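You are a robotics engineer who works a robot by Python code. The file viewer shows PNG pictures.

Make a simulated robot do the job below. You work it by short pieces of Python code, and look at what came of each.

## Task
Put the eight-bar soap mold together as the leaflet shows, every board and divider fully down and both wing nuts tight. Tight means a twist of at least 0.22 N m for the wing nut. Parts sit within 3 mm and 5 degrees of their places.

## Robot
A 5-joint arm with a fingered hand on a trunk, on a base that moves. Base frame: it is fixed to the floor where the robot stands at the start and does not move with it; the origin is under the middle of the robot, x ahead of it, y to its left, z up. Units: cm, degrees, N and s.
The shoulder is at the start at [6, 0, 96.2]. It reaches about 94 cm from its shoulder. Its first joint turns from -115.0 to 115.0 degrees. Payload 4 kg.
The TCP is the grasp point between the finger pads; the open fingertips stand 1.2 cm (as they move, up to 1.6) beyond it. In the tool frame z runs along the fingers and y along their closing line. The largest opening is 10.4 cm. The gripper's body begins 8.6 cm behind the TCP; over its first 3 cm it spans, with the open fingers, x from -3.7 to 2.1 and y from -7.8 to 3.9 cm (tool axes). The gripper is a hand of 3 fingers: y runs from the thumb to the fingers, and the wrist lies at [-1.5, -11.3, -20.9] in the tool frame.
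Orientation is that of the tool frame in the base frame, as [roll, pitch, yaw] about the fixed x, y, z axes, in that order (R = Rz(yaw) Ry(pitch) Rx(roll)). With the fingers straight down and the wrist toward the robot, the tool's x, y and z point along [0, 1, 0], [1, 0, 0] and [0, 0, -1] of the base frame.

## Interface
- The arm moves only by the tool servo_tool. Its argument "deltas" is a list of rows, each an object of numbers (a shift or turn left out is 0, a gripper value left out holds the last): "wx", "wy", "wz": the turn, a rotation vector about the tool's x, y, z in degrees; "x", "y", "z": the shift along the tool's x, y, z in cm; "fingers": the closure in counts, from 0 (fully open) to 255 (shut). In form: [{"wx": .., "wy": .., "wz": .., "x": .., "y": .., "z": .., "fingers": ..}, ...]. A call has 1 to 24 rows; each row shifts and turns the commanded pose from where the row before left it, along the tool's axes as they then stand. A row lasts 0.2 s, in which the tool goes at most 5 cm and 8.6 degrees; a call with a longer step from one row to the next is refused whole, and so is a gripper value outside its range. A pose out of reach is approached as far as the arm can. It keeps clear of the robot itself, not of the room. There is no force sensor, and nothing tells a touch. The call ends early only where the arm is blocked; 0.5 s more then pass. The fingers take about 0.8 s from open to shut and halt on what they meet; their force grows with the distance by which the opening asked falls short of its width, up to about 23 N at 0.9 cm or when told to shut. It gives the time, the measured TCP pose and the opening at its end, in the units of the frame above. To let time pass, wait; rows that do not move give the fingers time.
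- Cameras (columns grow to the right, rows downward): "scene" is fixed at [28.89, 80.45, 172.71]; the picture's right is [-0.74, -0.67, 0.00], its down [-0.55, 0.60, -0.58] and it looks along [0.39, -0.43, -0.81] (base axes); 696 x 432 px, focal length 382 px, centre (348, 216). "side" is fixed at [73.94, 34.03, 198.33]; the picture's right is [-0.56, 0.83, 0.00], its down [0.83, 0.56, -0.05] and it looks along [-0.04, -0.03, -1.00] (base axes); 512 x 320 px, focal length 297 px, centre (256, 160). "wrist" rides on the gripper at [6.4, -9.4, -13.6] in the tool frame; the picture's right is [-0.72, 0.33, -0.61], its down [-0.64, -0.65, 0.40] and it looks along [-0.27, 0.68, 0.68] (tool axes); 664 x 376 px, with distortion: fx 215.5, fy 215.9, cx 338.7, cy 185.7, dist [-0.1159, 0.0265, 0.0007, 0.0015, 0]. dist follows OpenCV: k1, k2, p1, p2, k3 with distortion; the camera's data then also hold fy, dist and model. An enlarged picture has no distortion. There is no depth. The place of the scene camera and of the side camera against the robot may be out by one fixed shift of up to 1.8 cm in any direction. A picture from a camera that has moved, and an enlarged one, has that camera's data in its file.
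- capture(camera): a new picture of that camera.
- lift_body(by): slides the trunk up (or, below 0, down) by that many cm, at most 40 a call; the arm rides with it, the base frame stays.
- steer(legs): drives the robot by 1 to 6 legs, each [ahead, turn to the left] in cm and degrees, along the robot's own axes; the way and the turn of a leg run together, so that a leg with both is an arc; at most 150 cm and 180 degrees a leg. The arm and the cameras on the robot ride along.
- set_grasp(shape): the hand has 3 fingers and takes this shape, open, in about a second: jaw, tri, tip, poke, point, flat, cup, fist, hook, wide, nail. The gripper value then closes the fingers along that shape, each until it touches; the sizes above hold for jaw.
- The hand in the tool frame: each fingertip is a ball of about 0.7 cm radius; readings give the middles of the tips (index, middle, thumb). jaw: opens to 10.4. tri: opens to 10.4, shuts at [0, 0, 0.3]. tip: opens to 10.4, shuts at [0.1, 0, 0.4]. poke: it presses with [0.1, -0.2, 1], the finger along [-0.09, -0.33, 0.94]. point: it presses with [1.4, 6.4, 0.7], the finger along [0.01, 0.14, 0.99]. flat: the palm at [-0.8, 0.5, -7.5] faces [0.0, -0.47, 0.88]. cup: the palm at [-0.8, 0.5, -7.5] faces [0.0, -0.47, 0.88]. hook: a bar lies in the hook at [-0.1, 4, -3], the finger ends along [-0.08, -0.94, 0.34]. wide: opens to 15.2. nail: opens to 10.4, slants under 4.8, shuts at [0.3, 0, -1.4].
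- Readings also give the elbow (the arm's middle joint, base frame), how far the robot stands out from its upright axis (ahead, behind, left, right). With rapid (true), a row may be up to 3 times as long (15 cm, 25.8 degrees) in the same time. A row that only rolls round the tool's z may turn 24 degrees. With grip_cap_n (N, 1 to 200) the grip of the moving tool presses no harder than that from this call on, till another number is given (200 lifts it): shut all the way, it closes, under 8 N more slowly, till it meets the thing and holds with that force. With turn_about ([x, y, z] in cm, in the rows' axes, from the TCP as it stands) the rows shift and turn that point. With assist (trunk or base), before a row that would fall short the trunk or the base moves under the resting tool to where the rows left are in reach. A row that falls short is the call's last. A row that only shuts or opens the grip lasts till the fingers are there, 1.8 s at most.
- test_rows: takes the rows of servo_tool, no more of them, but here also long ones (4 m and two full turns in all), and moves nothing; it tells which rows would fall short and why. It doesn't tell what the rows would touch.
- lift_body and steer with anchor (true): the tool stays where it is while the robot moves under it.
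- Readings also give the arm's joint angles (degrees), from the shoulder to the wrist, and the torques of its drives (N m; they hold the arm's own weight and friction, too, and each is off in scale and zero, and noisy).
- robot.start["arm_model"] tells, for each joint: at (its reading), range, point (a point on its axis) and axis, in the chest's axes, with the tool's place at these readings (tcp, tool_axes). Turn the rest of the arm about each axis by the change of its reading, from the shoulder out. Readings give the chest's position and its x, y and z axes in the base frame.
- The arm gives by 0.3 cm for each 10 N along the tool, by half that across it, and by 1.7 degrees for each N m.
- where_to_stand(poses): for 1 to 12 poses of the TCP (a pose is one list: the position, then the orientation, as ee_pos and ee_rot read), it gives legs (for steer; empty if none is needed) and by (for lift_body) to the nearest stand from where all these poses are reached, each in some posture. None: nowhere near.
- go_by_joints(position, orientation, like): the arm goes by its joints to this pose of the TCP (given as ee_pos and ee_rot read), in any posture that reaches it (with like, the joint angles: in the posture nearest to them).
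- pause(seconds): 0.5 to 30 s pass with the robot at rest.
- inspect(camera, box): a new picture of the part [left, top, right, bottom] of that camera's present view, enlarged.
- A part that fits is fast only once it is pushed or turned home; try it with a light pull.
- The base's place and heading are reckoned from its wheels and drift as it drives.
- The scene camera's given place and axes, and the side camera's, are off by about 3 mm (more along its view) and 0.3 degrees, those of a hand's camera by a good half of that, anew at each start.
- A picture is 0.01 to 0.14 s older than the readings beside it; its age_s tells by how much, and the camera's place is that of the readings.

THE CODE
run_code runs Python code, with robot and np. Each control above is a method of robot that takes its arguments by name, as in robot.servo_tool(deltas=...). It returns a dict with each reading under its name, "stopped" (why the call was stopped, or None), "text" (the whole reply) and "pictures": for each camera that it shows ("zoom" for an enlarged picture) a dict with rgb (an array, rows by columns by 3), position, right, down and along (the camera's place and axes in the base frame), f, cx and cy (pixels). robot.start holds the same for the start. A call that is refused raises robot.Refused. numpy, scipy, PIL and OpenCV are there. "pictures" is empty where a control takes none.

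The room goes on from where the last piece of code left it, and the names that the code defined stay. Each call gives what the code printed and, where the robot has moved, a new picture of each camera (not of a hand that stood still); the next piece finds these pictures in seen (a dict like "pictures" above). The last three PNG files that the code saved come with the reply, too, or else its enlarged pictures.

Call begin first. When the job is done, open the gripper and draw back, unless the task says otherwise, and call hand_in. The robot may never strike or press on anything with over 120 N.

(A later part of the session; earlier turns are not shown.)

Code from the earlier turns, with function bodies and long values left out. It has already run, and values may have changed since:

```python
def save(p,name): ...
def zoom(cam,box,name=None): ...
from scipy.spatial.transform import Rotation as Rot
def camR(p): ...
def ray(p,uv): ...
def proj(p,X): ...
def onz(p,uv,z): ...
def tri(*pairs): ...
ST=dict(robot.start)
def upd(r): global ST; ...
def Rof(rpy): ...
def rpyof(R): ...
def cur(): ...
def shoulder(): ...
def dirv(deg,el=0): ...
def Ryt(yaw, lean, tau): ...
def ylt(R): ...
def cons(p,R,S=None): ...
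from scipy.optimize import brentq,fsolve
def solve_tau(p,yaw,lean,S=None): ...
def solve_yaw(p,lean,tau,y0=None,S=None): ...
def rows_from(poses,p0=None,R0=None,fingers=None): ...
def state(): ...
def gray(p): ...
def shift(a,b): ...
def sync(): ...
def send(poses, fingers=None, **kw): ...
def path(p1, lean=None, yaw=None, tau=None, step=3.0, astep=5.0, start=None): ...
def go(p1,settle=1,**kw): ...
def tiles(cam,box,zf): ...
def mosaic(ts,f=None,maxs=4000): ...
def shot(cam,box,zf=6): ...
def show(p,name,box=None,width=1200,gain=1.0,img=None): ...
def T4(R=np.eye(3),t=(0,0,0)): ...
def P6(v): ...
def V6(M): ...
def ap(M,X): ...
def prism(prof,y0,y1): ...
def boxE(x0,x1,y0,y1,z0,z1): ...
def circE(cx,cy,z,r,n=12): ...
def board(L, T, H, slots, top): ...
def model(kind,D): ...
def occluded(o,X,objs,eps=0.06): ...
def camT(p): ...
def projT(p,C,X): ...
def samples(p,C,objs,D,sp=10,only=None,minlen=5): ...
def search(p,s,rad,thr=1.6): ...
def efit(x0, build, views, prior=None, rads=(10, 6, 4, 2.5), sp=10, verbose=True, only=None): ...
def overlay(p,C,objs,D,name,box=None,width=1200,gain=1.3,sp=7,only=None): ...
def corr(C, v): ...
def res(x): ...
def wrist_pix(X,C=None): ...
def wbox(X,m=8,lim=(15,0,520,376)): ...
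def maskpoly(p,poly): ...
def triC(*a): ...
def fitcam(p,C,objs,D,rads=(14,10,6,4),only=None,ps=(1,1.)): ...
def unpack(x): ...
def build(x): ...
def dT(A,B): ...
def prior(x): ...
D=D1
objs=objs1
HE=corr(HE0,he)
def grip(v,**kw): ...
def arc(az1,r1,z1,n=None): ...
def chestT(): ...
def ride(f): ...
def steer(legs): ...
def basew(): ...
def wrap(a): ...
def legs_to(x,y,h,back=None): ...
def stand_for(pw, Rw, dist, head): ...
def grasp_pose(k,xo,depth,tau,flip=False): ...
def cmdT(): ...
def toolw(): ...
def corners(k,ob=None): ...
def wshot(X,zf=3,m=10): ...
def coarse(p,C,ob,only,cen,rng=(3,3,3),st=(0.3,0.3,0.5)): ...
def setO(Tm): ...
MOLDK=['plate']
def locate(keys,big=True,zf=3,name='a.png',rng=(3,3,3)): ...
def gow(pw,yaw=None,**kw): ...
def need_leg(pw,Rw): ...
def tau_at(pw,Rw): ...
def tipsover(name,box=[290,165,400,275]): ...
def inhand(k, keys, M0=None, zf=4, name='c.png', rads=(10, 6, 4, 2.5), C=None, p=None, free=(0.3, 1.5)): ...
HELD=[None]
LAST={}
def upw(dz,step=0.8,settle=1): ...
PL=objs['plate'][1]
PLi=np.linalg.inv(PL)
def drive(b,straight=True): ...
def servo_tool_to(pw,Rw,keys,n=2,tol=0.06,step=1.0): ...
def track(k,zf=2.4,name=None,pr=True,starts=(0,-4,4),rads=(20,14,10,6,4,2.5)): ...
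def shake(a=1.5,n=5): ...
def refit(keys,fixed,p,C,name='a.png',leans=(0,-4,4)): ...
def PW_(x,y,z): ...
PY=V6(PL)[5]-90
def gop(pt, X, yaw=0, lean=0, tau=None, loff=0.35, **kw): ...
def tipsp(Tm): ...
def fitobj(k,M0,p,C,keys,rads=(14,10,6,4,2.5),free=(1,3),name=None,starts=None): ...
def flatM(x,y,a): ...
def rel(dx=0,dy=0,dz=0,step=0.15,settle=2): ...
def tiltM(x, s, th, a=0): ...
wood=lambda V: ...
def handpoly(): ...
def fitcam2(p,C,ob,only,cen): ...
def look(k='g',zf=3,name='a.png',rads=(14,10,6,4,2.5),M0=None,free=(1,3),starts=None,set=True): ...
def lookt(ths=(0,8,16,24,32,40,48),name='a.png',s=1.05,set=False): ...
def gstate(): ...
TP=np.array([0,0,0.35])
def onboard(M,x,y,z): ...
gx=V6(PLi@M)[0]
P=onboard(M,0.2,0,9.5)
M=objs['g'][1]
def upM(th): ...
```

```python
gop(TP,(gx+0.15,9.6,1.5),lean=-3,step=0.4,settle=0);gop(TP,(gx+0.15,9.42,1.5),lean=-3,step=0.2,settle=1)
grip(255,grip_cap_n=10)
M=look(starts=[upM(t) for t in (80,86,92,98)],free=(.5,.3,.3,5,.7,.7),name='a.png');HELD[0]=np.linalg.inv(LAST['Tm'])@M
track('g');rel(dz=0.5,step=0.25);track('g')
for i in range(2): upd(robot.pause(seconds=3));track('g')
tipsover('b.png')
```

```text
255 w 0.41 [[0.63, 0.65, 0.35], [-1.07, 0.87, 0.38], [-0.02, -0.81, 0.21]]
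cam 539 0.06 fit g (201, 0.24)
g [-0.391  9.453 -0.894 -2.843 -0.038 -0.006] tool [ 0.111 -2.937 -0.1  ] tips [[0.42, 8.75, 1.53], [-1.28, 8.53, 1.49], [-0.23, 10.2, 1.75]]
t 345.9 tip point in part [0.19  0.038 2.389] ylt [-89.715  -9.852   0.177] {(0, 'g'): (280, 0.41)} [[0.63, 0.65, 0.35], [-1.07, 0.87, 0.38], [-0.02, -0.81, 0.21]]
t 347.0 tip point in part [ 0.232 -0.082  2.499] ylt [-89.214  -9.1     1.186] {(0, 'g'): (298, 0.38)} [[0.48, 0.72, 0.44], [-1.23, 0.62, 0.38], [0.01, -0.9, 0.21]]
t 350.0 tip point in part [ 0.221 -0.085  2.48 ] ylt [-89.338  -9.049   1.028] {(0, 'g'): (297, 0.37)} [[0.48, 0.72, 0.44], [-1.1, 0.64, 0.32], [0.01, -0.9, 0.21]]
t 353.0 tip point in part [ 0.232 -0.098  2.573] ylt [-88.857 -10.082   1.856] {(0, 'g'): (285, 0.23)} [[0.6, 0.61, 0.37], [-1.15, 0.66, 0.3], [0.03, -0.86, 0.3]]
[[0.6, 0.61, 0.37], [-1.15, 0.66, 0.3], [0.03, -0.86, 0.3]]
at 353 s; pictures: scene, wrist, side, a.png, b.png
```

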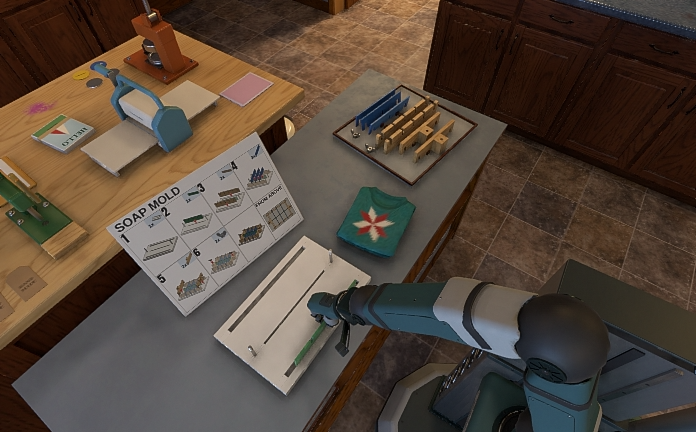

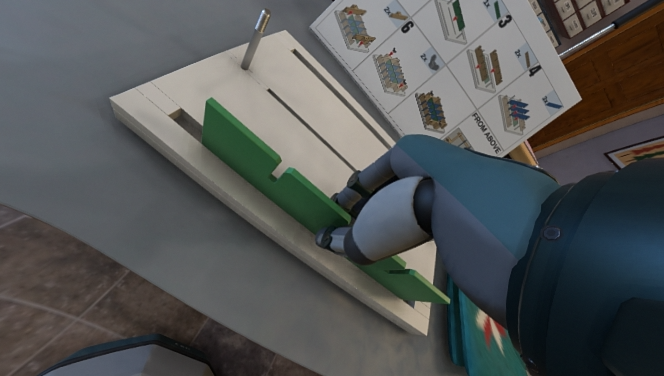

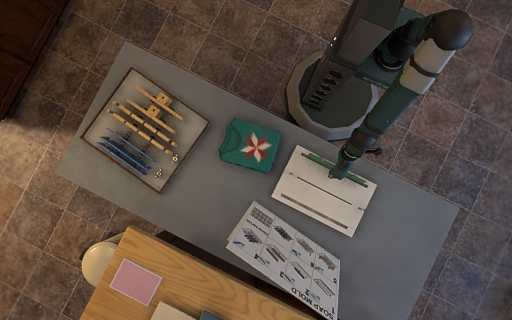

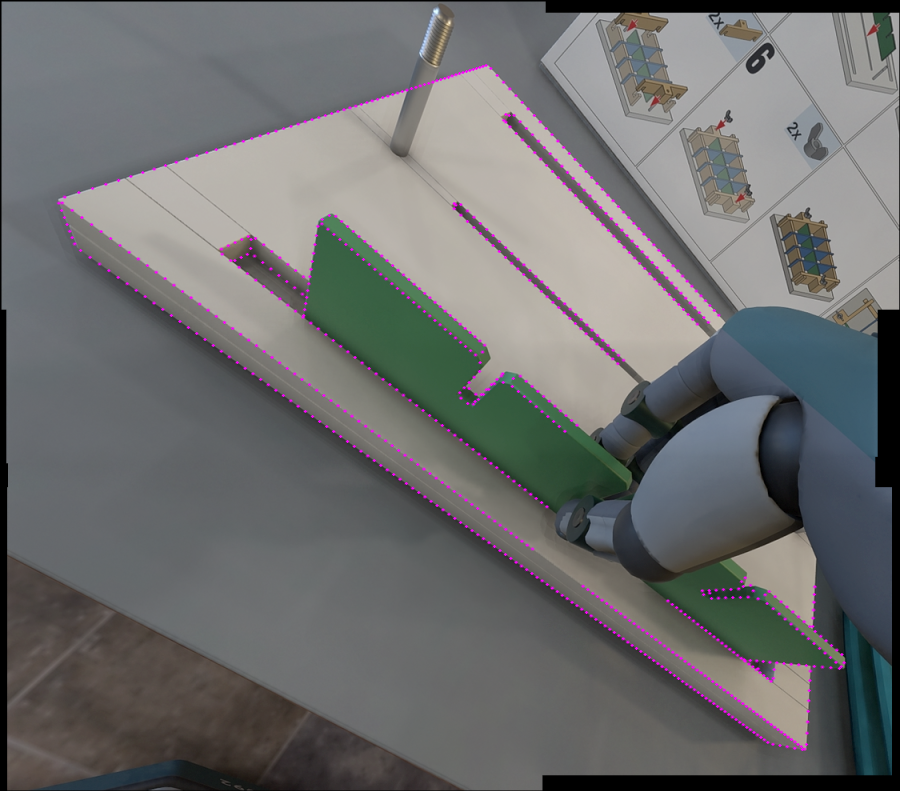

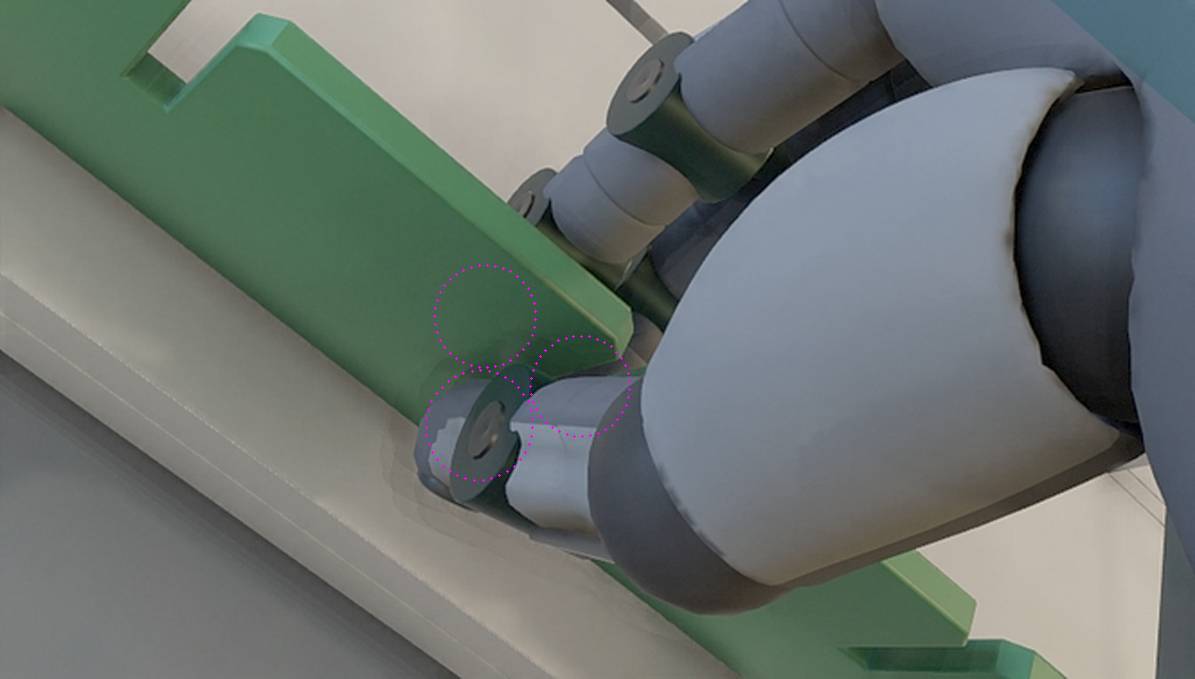

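```python
def lookh(k,name='a.png',zf=3,leans=(0,-3,3),free=(.4,.3,.4,4,2,1.5)):
    M0=toolw()@HELD[0];c=T4(t=np.linalg.inv(HELD[0])[:3,3])
    keys=[q for q in MOLDK if q!=k];ob={q:objs[q] for q in keys};ob[k]=(objs[k][0],M0)
    p=wshot(np.concatenate([corners(q,ob) for q in keys+[k]]),zf);C=fitcam2(p,toolw()@HE,ob,keys,PL[:3,3]);Tm=C@np.linalg.inv(HE);setO(Tm)
    M0=Tm@HELD[0];M=fitobj(k,M0,p,C,keys,rads=(16,10,6,4,2.5),name=name,free=free,starts=[M0@c@P6(np.array([0,0,0,l,0,0.]))@np.linalg.inv(c) for l in leans])
    objs[k]=(objs[k][0],M);HELD[0]=np.linalg.inv(Tm)@M;Hi=np.linalg.inv(HELD[0]);LAST.update(p=p,C=C,Tm=Tm)
    print('  ',k,V6(PLi@M),'tool',ylt(Tm[:3,:3])-[PY,0,0],'held',ap(Hi,TP[None])[0],ylt(Hi[:3,:3]));return M
rel(dz=1.3,step=0.4);M=lookh('g')
upd(robot.pause(seconds=3));M=lookh('g')
```

```text
cam 515 0.07 fit g (272, 0.14)
   g [-0.503  9.767  0.793  0.185  0.296  1.432] tool [ 0.053 -2.945 -0.177] held [ 0.16  -0.302  2.499] [-91.364  -2.768   0.124]
cam 505 0.07 fit g (266, 0.09)
   g [-0.49   9.858  0.772  2.901 -0.424  1.581] tool [ 0.058 -2.956 -0.163] held [ 0.173 -0.262  2.528] [-91.543  -0.044  -0.508]
at 357 s; pictures: scene, wrist, side, a.png
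```

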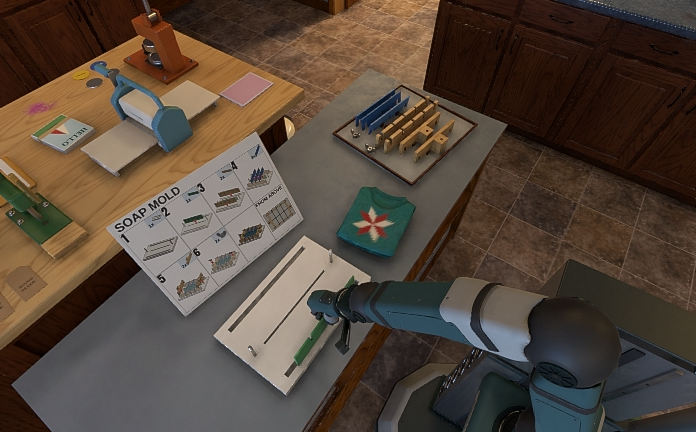

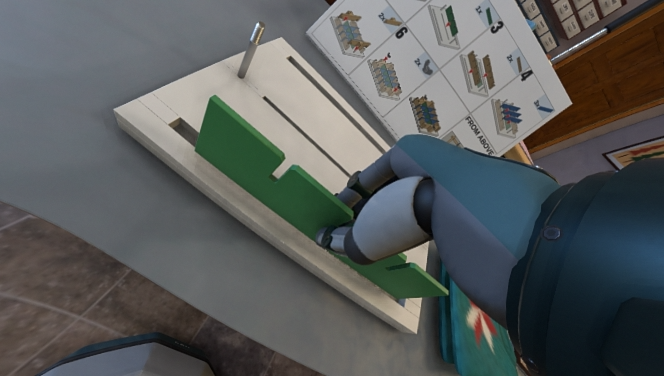

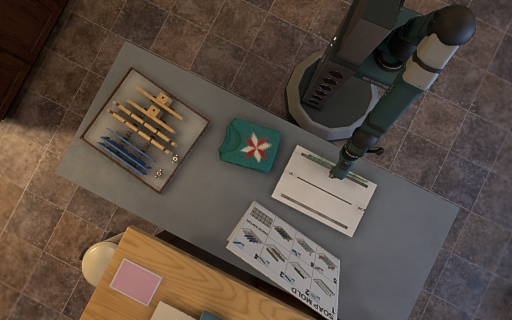

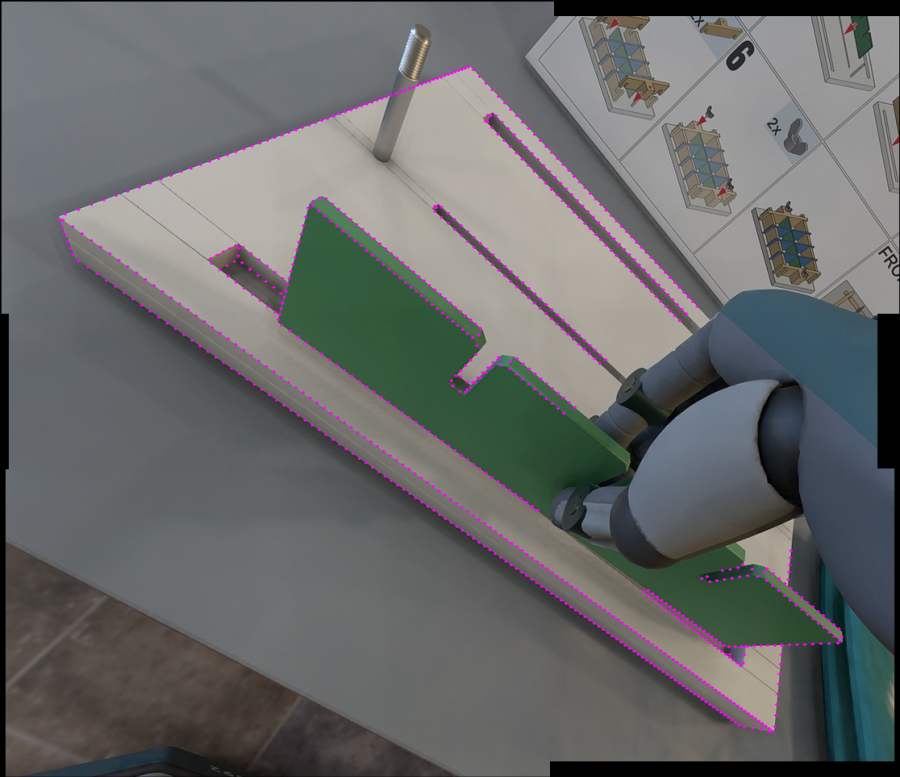

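```python
for i in range(5):
    upd(robot.pause(seconds=1.5));M=lookh('g',name=None);print('   ',ST['clock'],ST['fingertips'])
```

```text
cam 493 0.07 fit g (269, 0.08)
   g [-0.509  9.894  0.787  3.787  0.163  0.633] tool [ 0.063 -2.956 -0.157] held [ 0.17  -0.26   2.521] [-90.56    0.829   0.043]
    358.8 [[0.6, 0.61, 0.37], [-1.16, 0.67, 0.41], [0.04, -0.93, 0.23]]
cam 496 0.07 fit g (269, 0.09)
   g [-0.507  9.896  0.787  3.795  0.16   0.635] tool [ 0.066 -2.966 -0.161] held [ 0.17  -0.26   2.521] [-90.56    0.828   0.036]
    360.3 [[0.6, 0.61, 0.37], [-1.16, 0.67, 0.41], [0.04, -0.93, 0.23]]
cam 495 0.07 fit g (270, 0.08)
   g [-0.506  9.896  0.787  3.795  0.158  0.635] tool [ 0.062 -2.965 -0.161] held [ 0.17  -0.261  2.52 ] [-90.564   0.829   0.035]
    361.8 [[0.6, 0.61, 0.37], [-1.16, 0.67, 0.41], [0.04, -0.93, 0.23]]
cam 495 0.07 fit g (269, 0.08)
   g [-0.506  9.896  0.786  3.805  0.163  0.634] tool [ 0.059 -2.964 -0.162] held [ 0.17  -0.259  2.521] [-90.566   0.84    0.039]
    363.3 [[0.6, 0.61, 0.37], [-1.16, 0.67, 0.41], [0.04, -0.93, 0.23]]
cam 495 0.08 fit g (272, 0.12)
   g [-0.462  9.906  0.781  2.616 -0.863  0.528] tool [ 0.059 -2.963 -0.162] held [ 0.172 -0.32   2.517] [-90.513  -0.34   -1.003]
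    364.8 [[0.6, 0.61, 0.37], [-1.2, 0.56, 0.44], [0.0, -0.91, 0.29]]
at 365 s; pictures: scene, wrist, side, 1145_zoom.png, 1146_zoom.png, 1147_zoom.png
```

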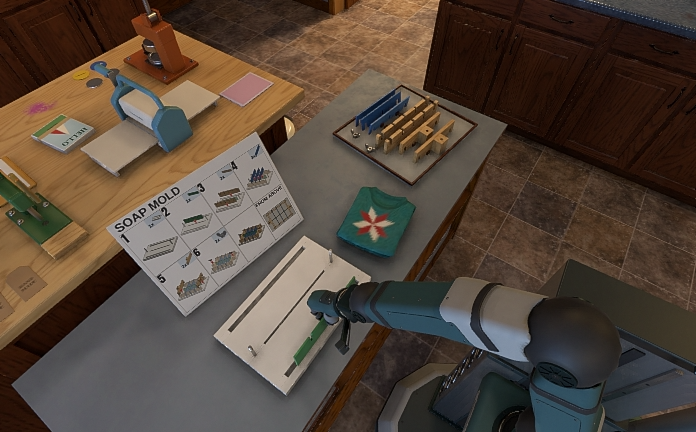

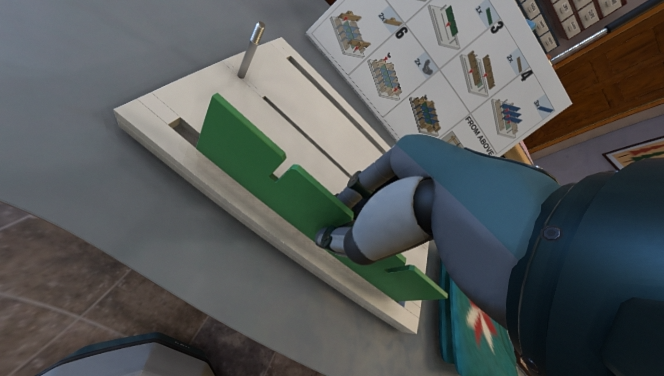

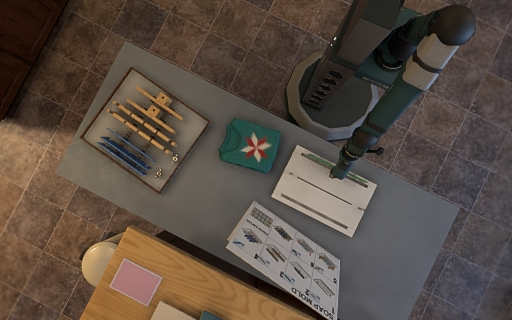

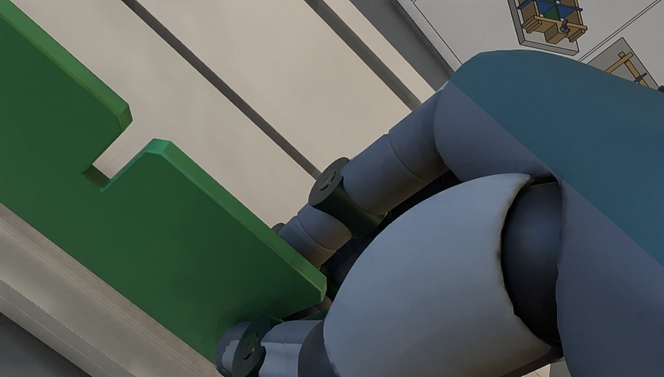

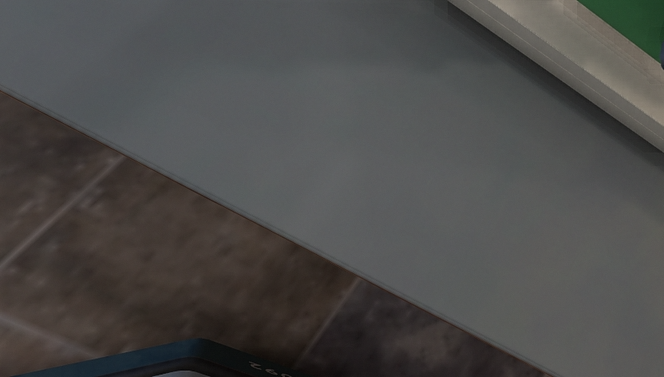

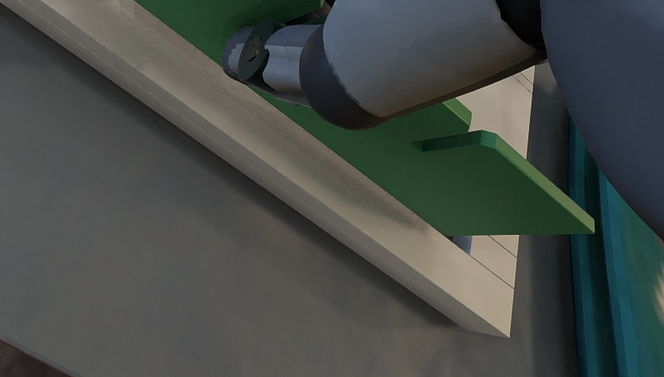

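```python
def part_to(Mt,step=0.5,settle=2,lean_tol=0.0,hold=None):
    # bring the held part's bottom middle to Mt (world); the turn about the pinch line is left to the arm
    Hh=HELD[0];Tc=toolw();Tm=LAST['Tm'];lo=ylt(Tc[:3,:3])[1]-LAST.get('leanm',ylt(Tm[:3,:3])[1]) if hold is None else hold
    b=basew();S=np.r_[b[:2]+6*dirv(b[2])[:2],0];Td=Mt@np.linalg.inv(Hh);y,l,t=ylt(Td[:3,:3])
    def f(v):
        R=Ryt(*v);pw=Mt[:3,3]-R@Hh[:3,3];e=Rot.from_matrix(Mt[:3,:3].T@R@Hh[:3,:3]).as_rotvec(degrees=True)
        return [e[0],e[2],cons(pw,R,S)*57]
    v=fsolve(f,[y,l,t]);R=Ryt(*v);pw=Mt[:3,3]-R@Hh[:3,3]
    pit=Rot.from_matrix(Mt[:3,:3].T@R@Hh[:3,:3]).as_rotvec(degrees=True)[1]
    gow(pw,yaw=v[0],lean=v[1]+LOFF[0],step=step,settle=settle);return pit
LOFF=[0.3]
def plateM(x,y,z,rx=0,rz=0): return PL@P6(np.array([x,y,z,rx,0,rz],float))
print(part_to(plateM(0,9.13,0.6)));M=lookh('g',name=None)
print(part_to(plateM(0,9.13,-0.5),step=0.3));M=lookh('g',name=None)
grip(247,grip_cap_n=200)
for i in range(10):
    upd(robot.pause(seconds=2));M=lookh('g',name='a.png' if i==9 else None,leans=(0,));print('   ',ST['clock'],ST['fingertips'])
```

```text
-1.677204455014561
cam 567 0.07 fit g (273, 0.15)
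   g [ 0.063  9.227  0.596 -0.077 -1.568  0.095] tool [-0.398 -0.395  0.514] held [ 0.17  -0.319  2.513] [-90.503  -0.458  -1.054]
-1.732618040813721
cam 560 0.07 fit g (270, 0.17)
   g [ 0.101  8.982 -0.544  0.411 -1.304 -0.301] tool [-0.398 -0.424  0.532] held [ 0.131 -0.296  2.527] [-90.106  -0.01   -0.771]
247 w 0.32 [[0.69, 0.8, 0.39], [-1.1, 0.78, 0.41], [0.08, -1.06, 0.35]]
cam 557 0.07 fit g (219, 0.19)
   g [ 0.033  9.264 -0.914  5.501  0.006 -1.003] tool [-0.406 -0.389  0.526] held [ 0.156 -0.314  2.951] [-89.401   5.112   0.475]
    369.9 [[0.56, 0.64, 0.4], [-1.14, 0.63, 0.46], [0.1, -1.0, 0.31]]
cam 558 0.07 fit g (138, 0.6)
   g [ 0.135  9.192 -0.742  4.75  -1.148  0.282] tool [-0.406 -0.407  0.519] held [ 0.077 -0.289  2.763] [-90.698   4.357  -0.571]
    371.9 [[0.73, 0.57, 0.42], [-0.97, 0.72, 0.39], [0.1, -1.0, 0.31]]
cam 563 0.07 fit g (140, 0.66)
   g [ 0.136  9.263 -0.668  5.689 -1.352  0.241] tool [-0.401 -0.398  0.534] held [ 0.097 -0.328  2.707] [-90.653   5.307  -0.753]
    373.9 [[0.54, 0.62, 0.29], [-0.97, 0.72, 0.39], [0.11, -0.95, 0.13]]
cam 558 0.06 fit g (158, 0.03)
   g [ 0.067  9.095 -0.827  5.848 -1.222  0.623] tool [-0.398 -0.385  0.523] held [ 0.16  -0.14   2.875] [-91.033   5.484  -0.593]
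    375.9 [[0.59, 0.68, 0.41], [-1.12, 0.69, 0.35], [-0.06, -1.07, 0.27]]
cam 559 0.06 fit g (145, 0.12)
   g [-0.026  9.305 -0.553  5.097 -0.019 -0.415] tool [-0.405 -0.391  0.523] held [ 0.2   -0.401  2.625] [-89.991   4.705   0.503]
    377.9 [[0.59, 0.68, 0.41], [-1.12, 0.69, 0.35], [-0.06, -1.07, 0.27]]
cam 556 0.07 fit g (145, 0.15)
   g [-0.035  9.314 -0.54   5.06   0.049 -0.471] tool [-0.398 -0.39   0.526] held [ 0.205 -0.413  2.614] [-89.927   4.67    0.569]
    379.9 [[0.59, 0.68, 0.41], [-1.12, 0.69, 0.35], [-0.06, -1.07, 0.27]]
cam 556 0.07 fit g (144, 0.11)
   g [-0.036  9.313 -0.543  5.055  0.046 -0.47 ] tool [-0.397 -0.391  0.527] held [ 0.206 -0.411  2.616] [-89.926   4.665   0.567]
    381.9 [[0.59, 0.68, 0.41], [-1.12, 0.69, 0.35], [-0.06, -1.07, 0.27]]
cam 556 0.07 fit g (145, 0.15)
   g [-0.037  9.314 -0.541  5.04   0.057 -0.48 ] tool [-0.394 -0.393  0.524] held [ 0.206 -0.414  2.615] [-89.914   4.647   0.574]
    383.9 [[0.59, 0.68, 0.41], [-1.12, 0.69, 0.35], [-0.06, -1.07, 0.27]]
cam 556 0.07 fit g (145, 0.12)
   g [-0.038  9.317 -0.54   5.036  0.092 -0.509] tool [-0.399 -0.388  0.523] held [ 0.208 -0.416  2.613] [-89.889   4.648   0.606]
    385.9 [[0.59, 0.68, 0.41], [-1.12, 0.69, 0.35], [-0.06, -1.07, 0.27]]
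cam 556 0.07 fit g (143, 0.13)
   g [-0.039  9.319 -0.537  5.032  0.12  -0.532] tool [-0.398 -0.392  0.517] held [ 0.208 -0.419  2.611] [-89.865   4.641   0.626]
    387.9 [[0.59, 0.68, 0.41], [-1.12, 0.69, 0.35], [-0.06, -1.07, 0.27]]
at 388 s; pictures: scene, wrist, side, a.png
```

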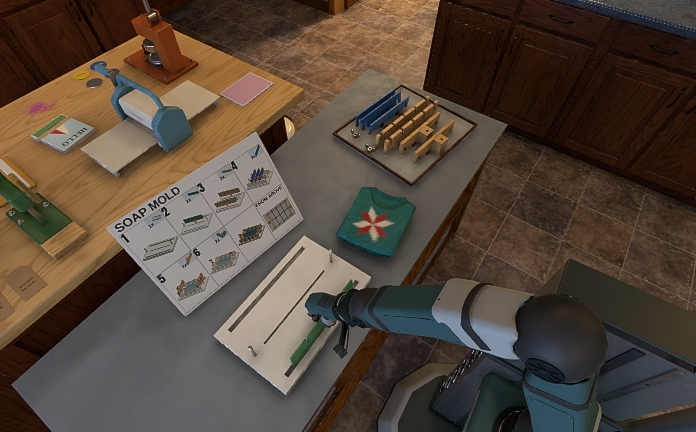

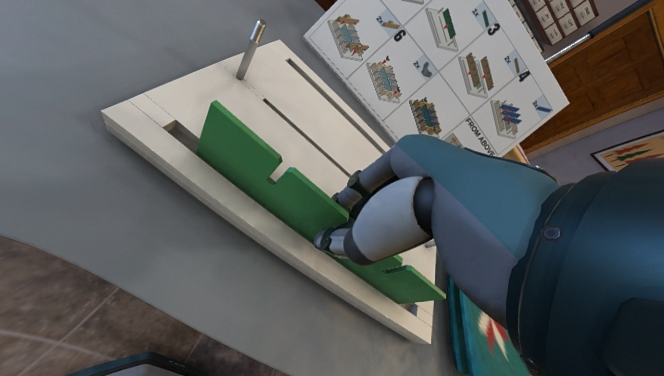

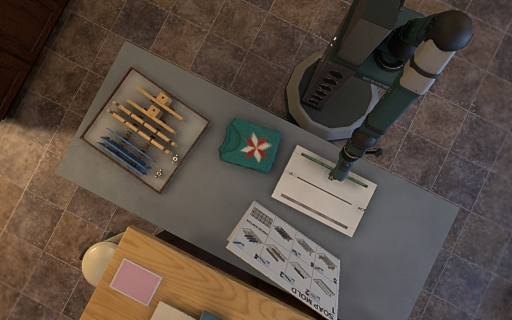

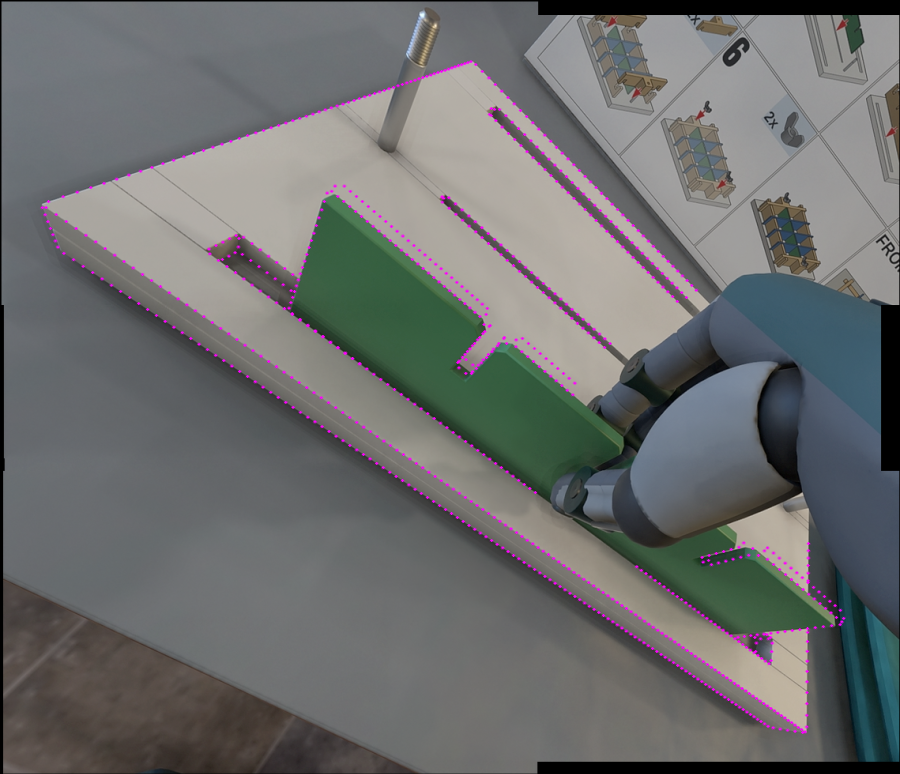

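```python
def fitobj(k,M0,p,C,keys,rads=(14,10,6,4,2.5),free=(1,3),name=None,starts=None):
    ob={q:objs[q] for q in keys if q!=k};kind=objs[k][0];fr=np.repeat(free,3) if len(free)==2 else np.array(free);best=None
    for Ms in ([M0] if starts is None else starts):
      for rr in (rads,rads[-3:]):
        bd=lambda x:([C],dict(ob,**{k:(kind,Ms@P6(x))}),D)
        x,inf=efit(np.zeros(6),bd,[p],lambda x:x/fr,rads=rr,sp=8,only=[k],verbose=False);n,m=inf['per'].get((0,k),(0,9))
        o2=bd(x)[1];s=samples(p,C,o2,D,8,[k]).get(k);tot=len(s['I']) if s else 1
        c=search(p,s,1.6,kind=kind) if s else None;fr_=(len(c['I']) if c else 0)/max(tot,1)
        if best is None or fr_-0.15*m>best[0]:best=(fr_-0.15*m,o2,n,m,round(fr_,2))
      if best[4]>0.8 and best[3]<0.3:break
    print('fit',k,best[2:],end=' ');ob=best[1];LAST['q']=best[4]
    if name: overlay(p,C,ob,D,name,width=900)
    return ob[k][1]
def lookh(k,name='a.png',zf=3,free=(.4,.3,.4,4,2,1.5),setpose=True):
    M0=toolw()@HELD[0];c=T4(t=np.linalg.inv(HELD[0])[:3,3])
    keys=[q for q in MOLDK if q!=k];ob={q:objs[q] for q in keys};ob[k]=(objs[k][0],M0)
    p=wshot(np.concatenate([corners(q,ob) for q in keys+[k]]),zf);C=fitcam2(p,toolw()@HE,ob,keys,PL[:3,3]);Tm=C@np.linalg.inv(HE)
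    if setpose:setO(Tm)
    M0=Tm@HELD[0];ci=np.linalg.inv(c)
    S=[M0@c@P6(np.array(v,float))@ci for v in [(0,0,0,0,0,0),(0,0,0,-4,0,0),(0,0,0,4,0,0),(0,0,-.35,0,0,0),(0,0,.35,0,0,0),(0,0,0,0,2,0),(0,0,0,0,-2,0),(0,0,0,-8,0,0),(0,0,0,8,0,0),(0,0,0,0,0,1.5),(0,0,0,0,0,-1.5)]]
    M=fitobj(k,M0,p,C,keys,rads=(16,10,6,4,2.5),name=name,free=free,starts=S)
    objs[k]=(objs[k][0],M);HELD[0]=np.linalg.inv(Tm)@M;Hi=np.linalg.inv(HELD[0]);LAST.update(p=p,C=C,Tm=Tm)
    L=D[{'green':'gL','side':'sL','blue':'bL','end':'eL'}[objs[k][0]]]/2
    print('\n  ',k,V6(PLi@M),'ends',onboard(M,-L,0,0),onboard(M,L,0,0),'\n     tool',ylt(Tm[:3,:3])-[PY,0,0],'held',ap(Hi,TP[None])[0],ylt(Hi[:3,:3]));return M
M=lookh('g',name=None)
grip(228);rel(dz=-0.45,step=0.25);grip(255,grip_cap_n=12);HELD[0]=np.linalg.inv(toolw())@M;M=lookh('g',name=None)
rel(dz=1.8,step=0.5);M=lookh('g',name=None)
print(part_to(plateM(0,0,0.8),step=1.0));M=lookh('g')
```

```text
cam 556 0.07 fit g (209, 0.18, 0.99) 
   g [-0.039  9.172 -0.931  2.357  0.033 -0.443] ends [-12.071   9.265  -0.924] [11.993  9.079 -0.938] 
     tool [-0.396 -0.397  0.522] held [ 0.208 -0.377  2.976] [-89.952   1.959   0.553]
228 w 1.0 [[0.56, 1.2, 0.38], [-1.07, 1.3, 0.4], [0.01, -1.59, 0.35]]
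255 w 0.01 [[0.65, 0.76, 0.42], [-1.17, 0.86, 0.35], [-0.05, -0.81, 0.34]]
cam 562 0.06 fit g (255, 0.16, 0.95) 
   g [-0.029  9.02  -0.927  4.908 -0.005 -0.976] ends [-12.06    9.225  -0.928] [12.001  8.815 -0.926] 
     tool [-0.385 -0.424  0.527] held [ 0.204 -0.153  2.502] [-89.408   4.484   0.471]
cam 571 0.08 fit g (284, 0.1, 0.97) 
   g [-0.111  9.077  0.897  5.256  0.565 -1.99 ] ends [-12.135   9.495   1.016] [11.914  8.66   0.779] 
     tool [-0.431 -0.385  0.496] held [ 0.218 -0.104  2.492] [-88.432   4.885   0.918]
1.7381032267089322
cam 642 0.14 fit g (276, 0.15, 0.94) 
   g [ 0.006 -0.031  0.753 -0.172  1.76   0.062] ends [-12.021  -0.044   1.122] [12.033 -0.018  0.383] 
     tool [ 1.436  4.926 -0.802] held [ 0.227 -0.11   2.497] [-88.779   4.794   0.968]
at 395 s; pictures: scene, wrist, side, a.png
```

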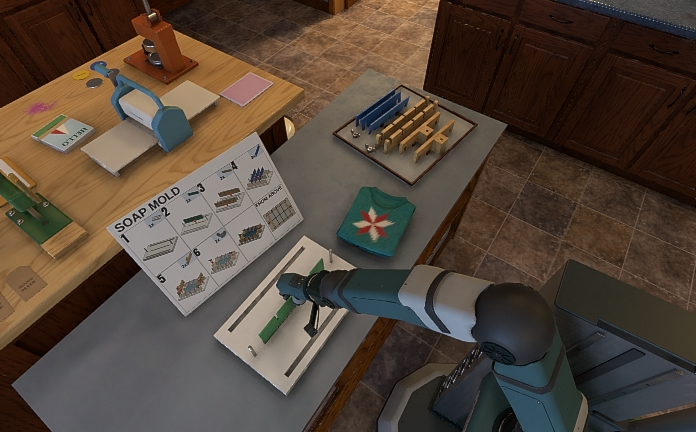

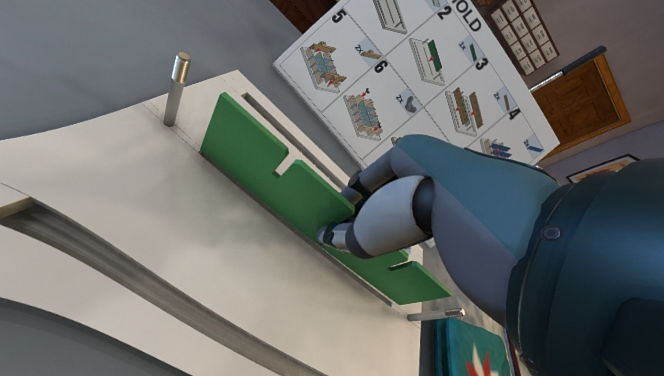

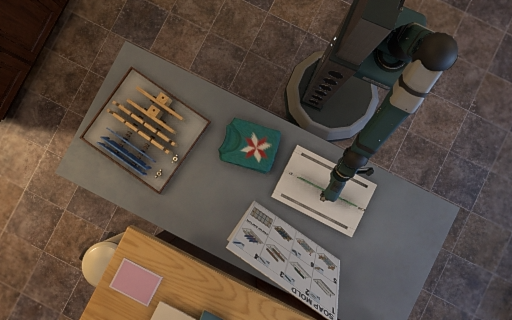

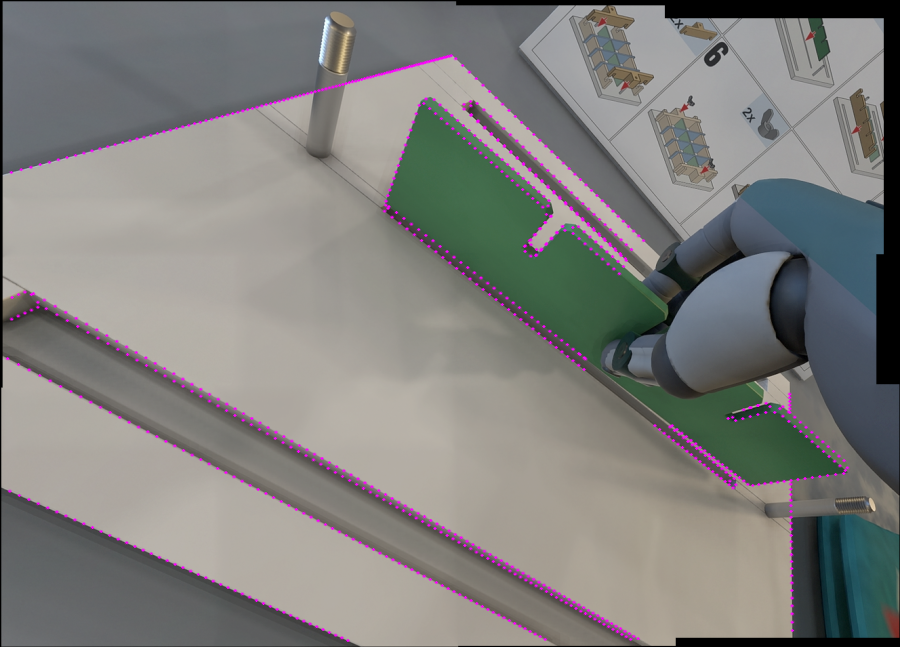

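```python
rel(dx=-0.06,dy=0.02,dz=-0.27,step=0.3);M=lookh('g')
```

```text
cam 637 0.15 fit g (275, 0.13, 0.94) 
   g [ 0.014 -0.036  0.513 -0.168  1.775  0.071] ends [-12.012  -0.051   0.886] [12.041 -0.021  0.141] 
     tool [ 1.437  4.93  -0.82 ] held [ 0.229 -0.112  2.493] [-88.788   4.802   0.964]
at 395 s; pictures: scene, wrist, side, a.png
```

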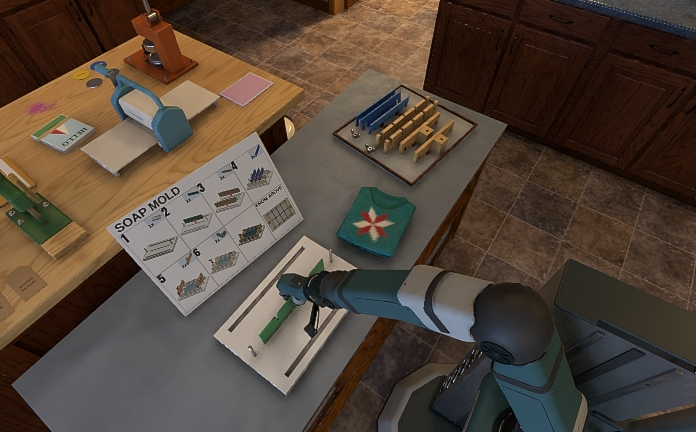

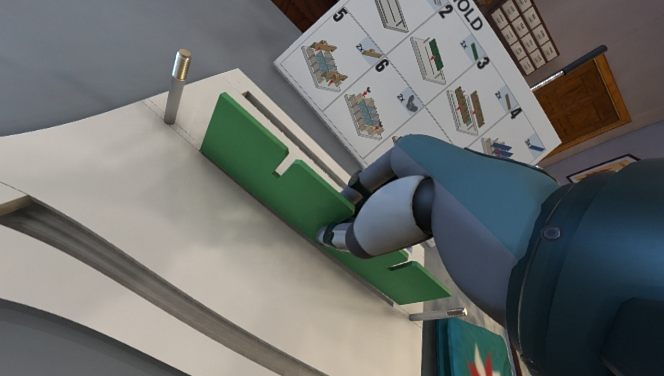

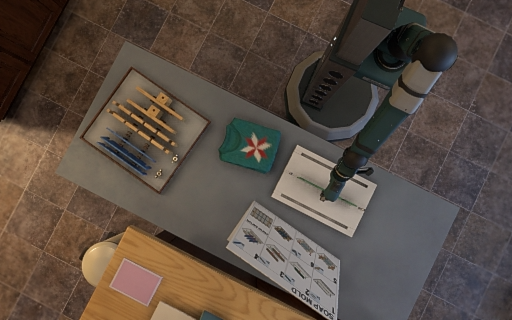

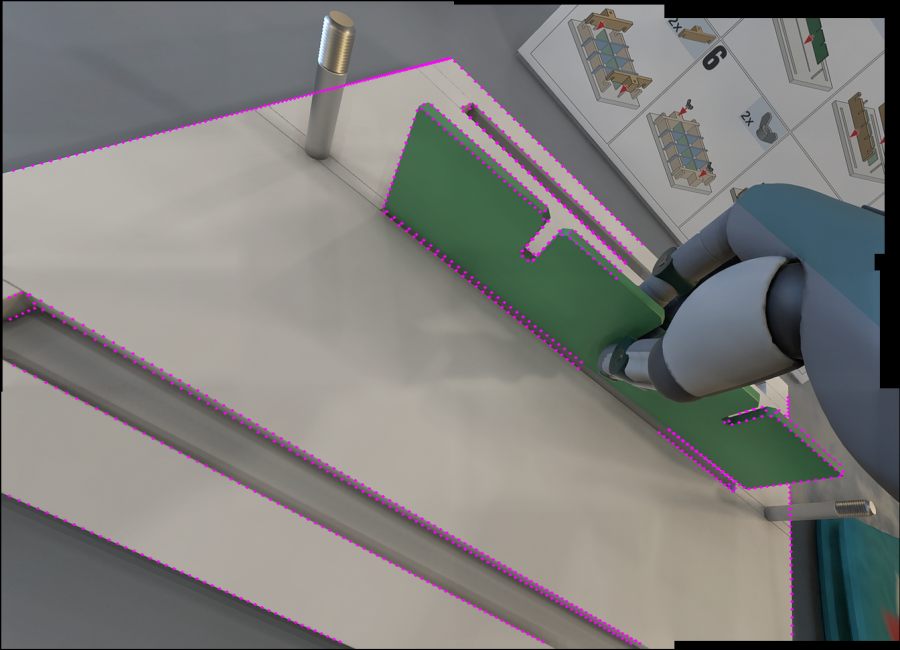

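```python
rel(dx=-0.03,dy=0.015,dz=-0.4,step=0.2);M=lookh('g')
```

```text
cam 629 0.14 fit g (252, 0.15, 0.95) 
   g [-0.06  -0.045  0.1   -0.019  1.831  0.155] ends [-12.086  -0.078   0.485] [11.967 -0.012 -0.284] 
     tool [ 1.416  4.948 -0.846] held [ 0.229 -0.115  2.498] [-88.898   4.967   0.992]
at 396 s; pictures: scene, wrist, side, a.png
```

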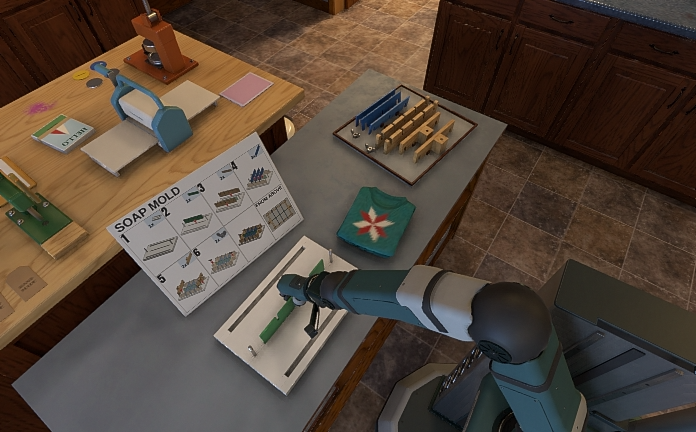

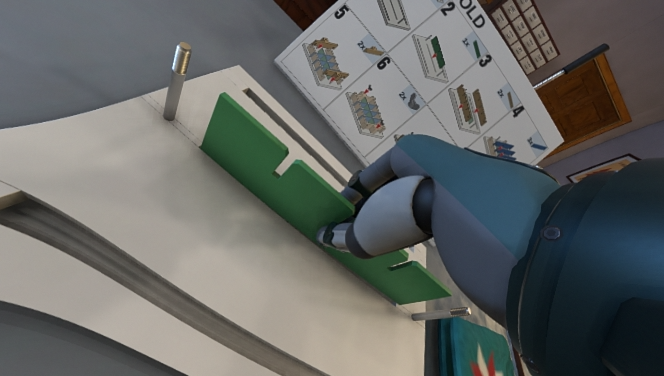

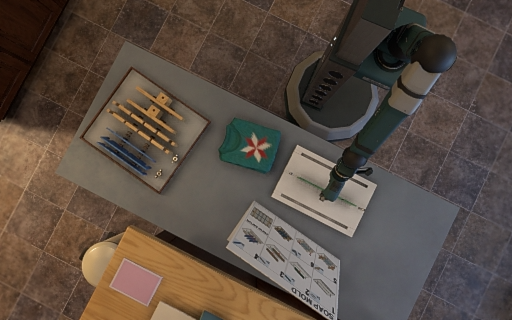

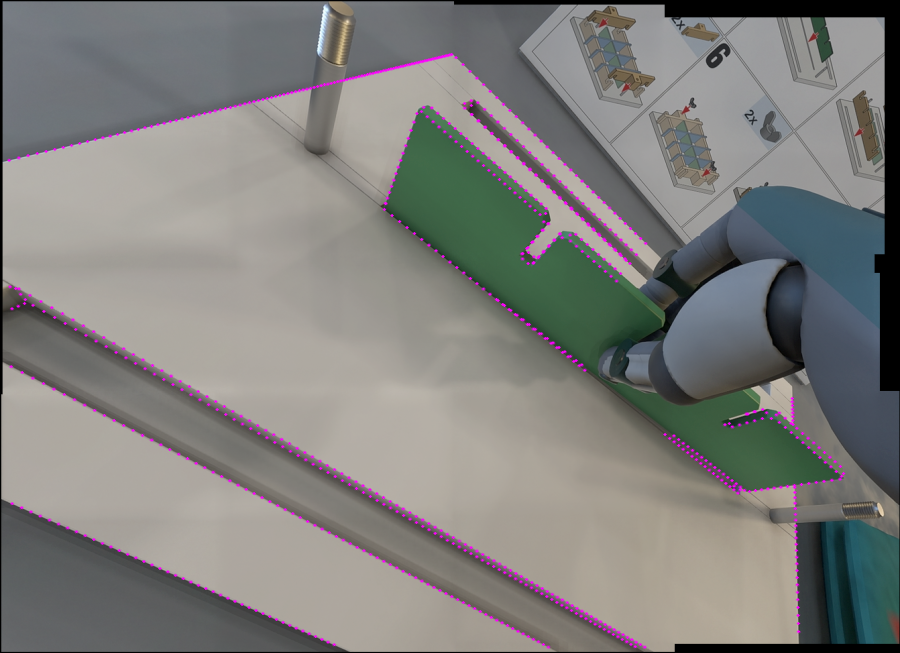

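```python
rel(dx=0.08,dy=0.07,dz=-0.25,step=0.15);M=lookh('g',name=None)
rel(dz=-0.45,step=0.15);M=lookh('g')
```

```text
cam 635 0.11 fit g (233, 0.17, 0.93) 
   g [-0.015  0.028 -0.209 -0.654  1.857  0.001] ends [-12.041   0.028   0.181] [12.012  0.028 -0.599] 
     tool [ 1.429  4.959 -0.838] held [ 0.229 -0.114  2.5  ] [-88.735   4.35    1.04 ]
cam 610 0.11 fit g (207, 0.17, 0.93) 
   g [ 0.014  0.015 -0.594 -0.256  1.745  0.025] ends [-12.013   0.01   -0.228] [12.041  0.02  -0.96 ] 
     tool [ 1.435  4.934 -0.831] held [ 0.229 -0.112  2.495] [-88.742   4.719   0.925]
at 398 s; pictures: scene, wrist, side, a.png
```

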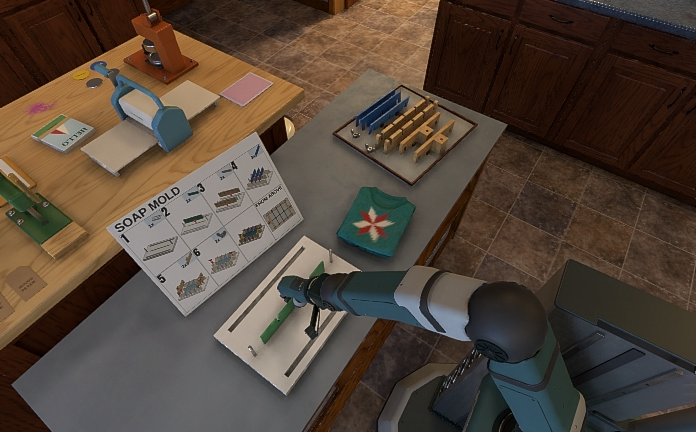

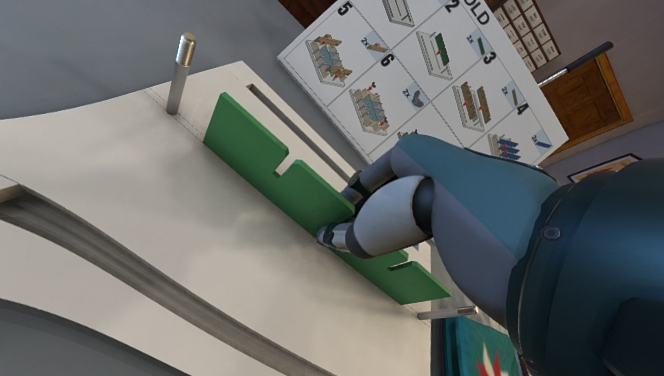

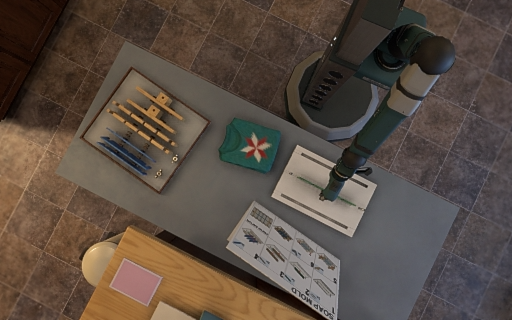

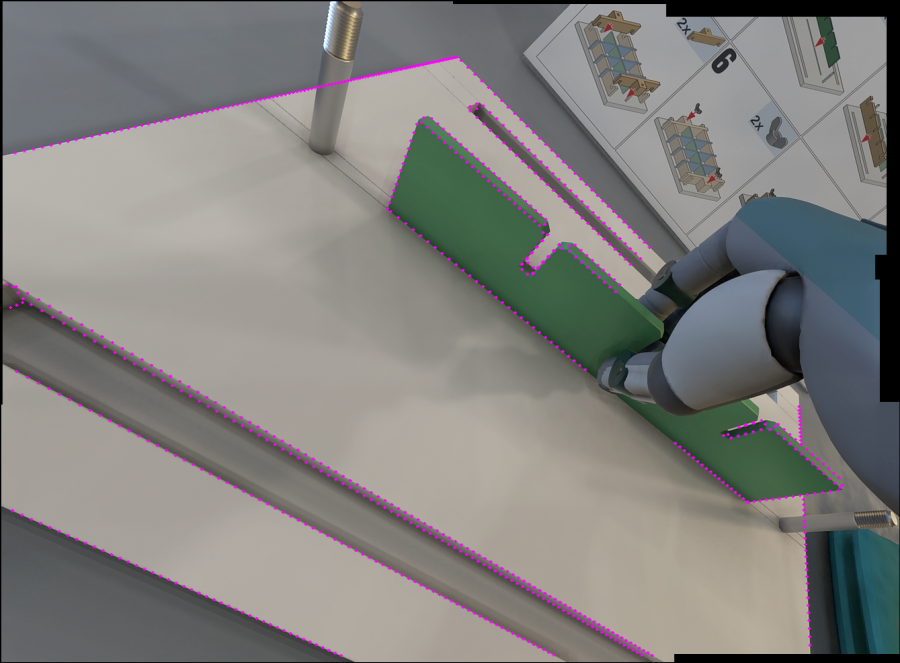

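```python
rel(dz=-0.42,step=0.15);M=lookh('g',name=None)
grip(205);rel(dz=2,step=0.5,settle=0);rel(dz=5,step=1.5)
gop(TP,(-5,5,12),lean=0,step=2,settle=2)
M=look(M0=plateM(0,0,-0.95),starts=[plateM(0,0,-0.95,rx) for rx in (0,-3,3)],free=(.3,.1,.3,3,1,.3))
```

```text
cam 614 0.12 fit g (192, 0.19, 0.95) 
   g [ 0.044  0.006 -0.951 -1.238  0.08   0.009] ends [-11.989   0.004  -0.934] [12.076  0.008 -0.968] 
     tool [ 1.398  4.998 -0.837] held [ 0.23  -0.102  2.466] [-88.62    3.762  -0.726]
205 w 2.0 [[0.6, 1.68, 0.37], [-1.15, 1.92, 0.44], [0.02, -1.94, 0.38]]
cam 733 0.09 fit g (161, 0.24, 0.99) g [ 0.021 -0.006 -0.965 -3.225  0.058 -0.049] tool [ 0.095 -0.113 -3.767] tips [[-4.48, 3.12, 12.05], [-6.23, 2.88, 12.1], [-5.04, 6.71, 12.21]]
at 405 s; pictures: scene, wrist, side, a.png
```

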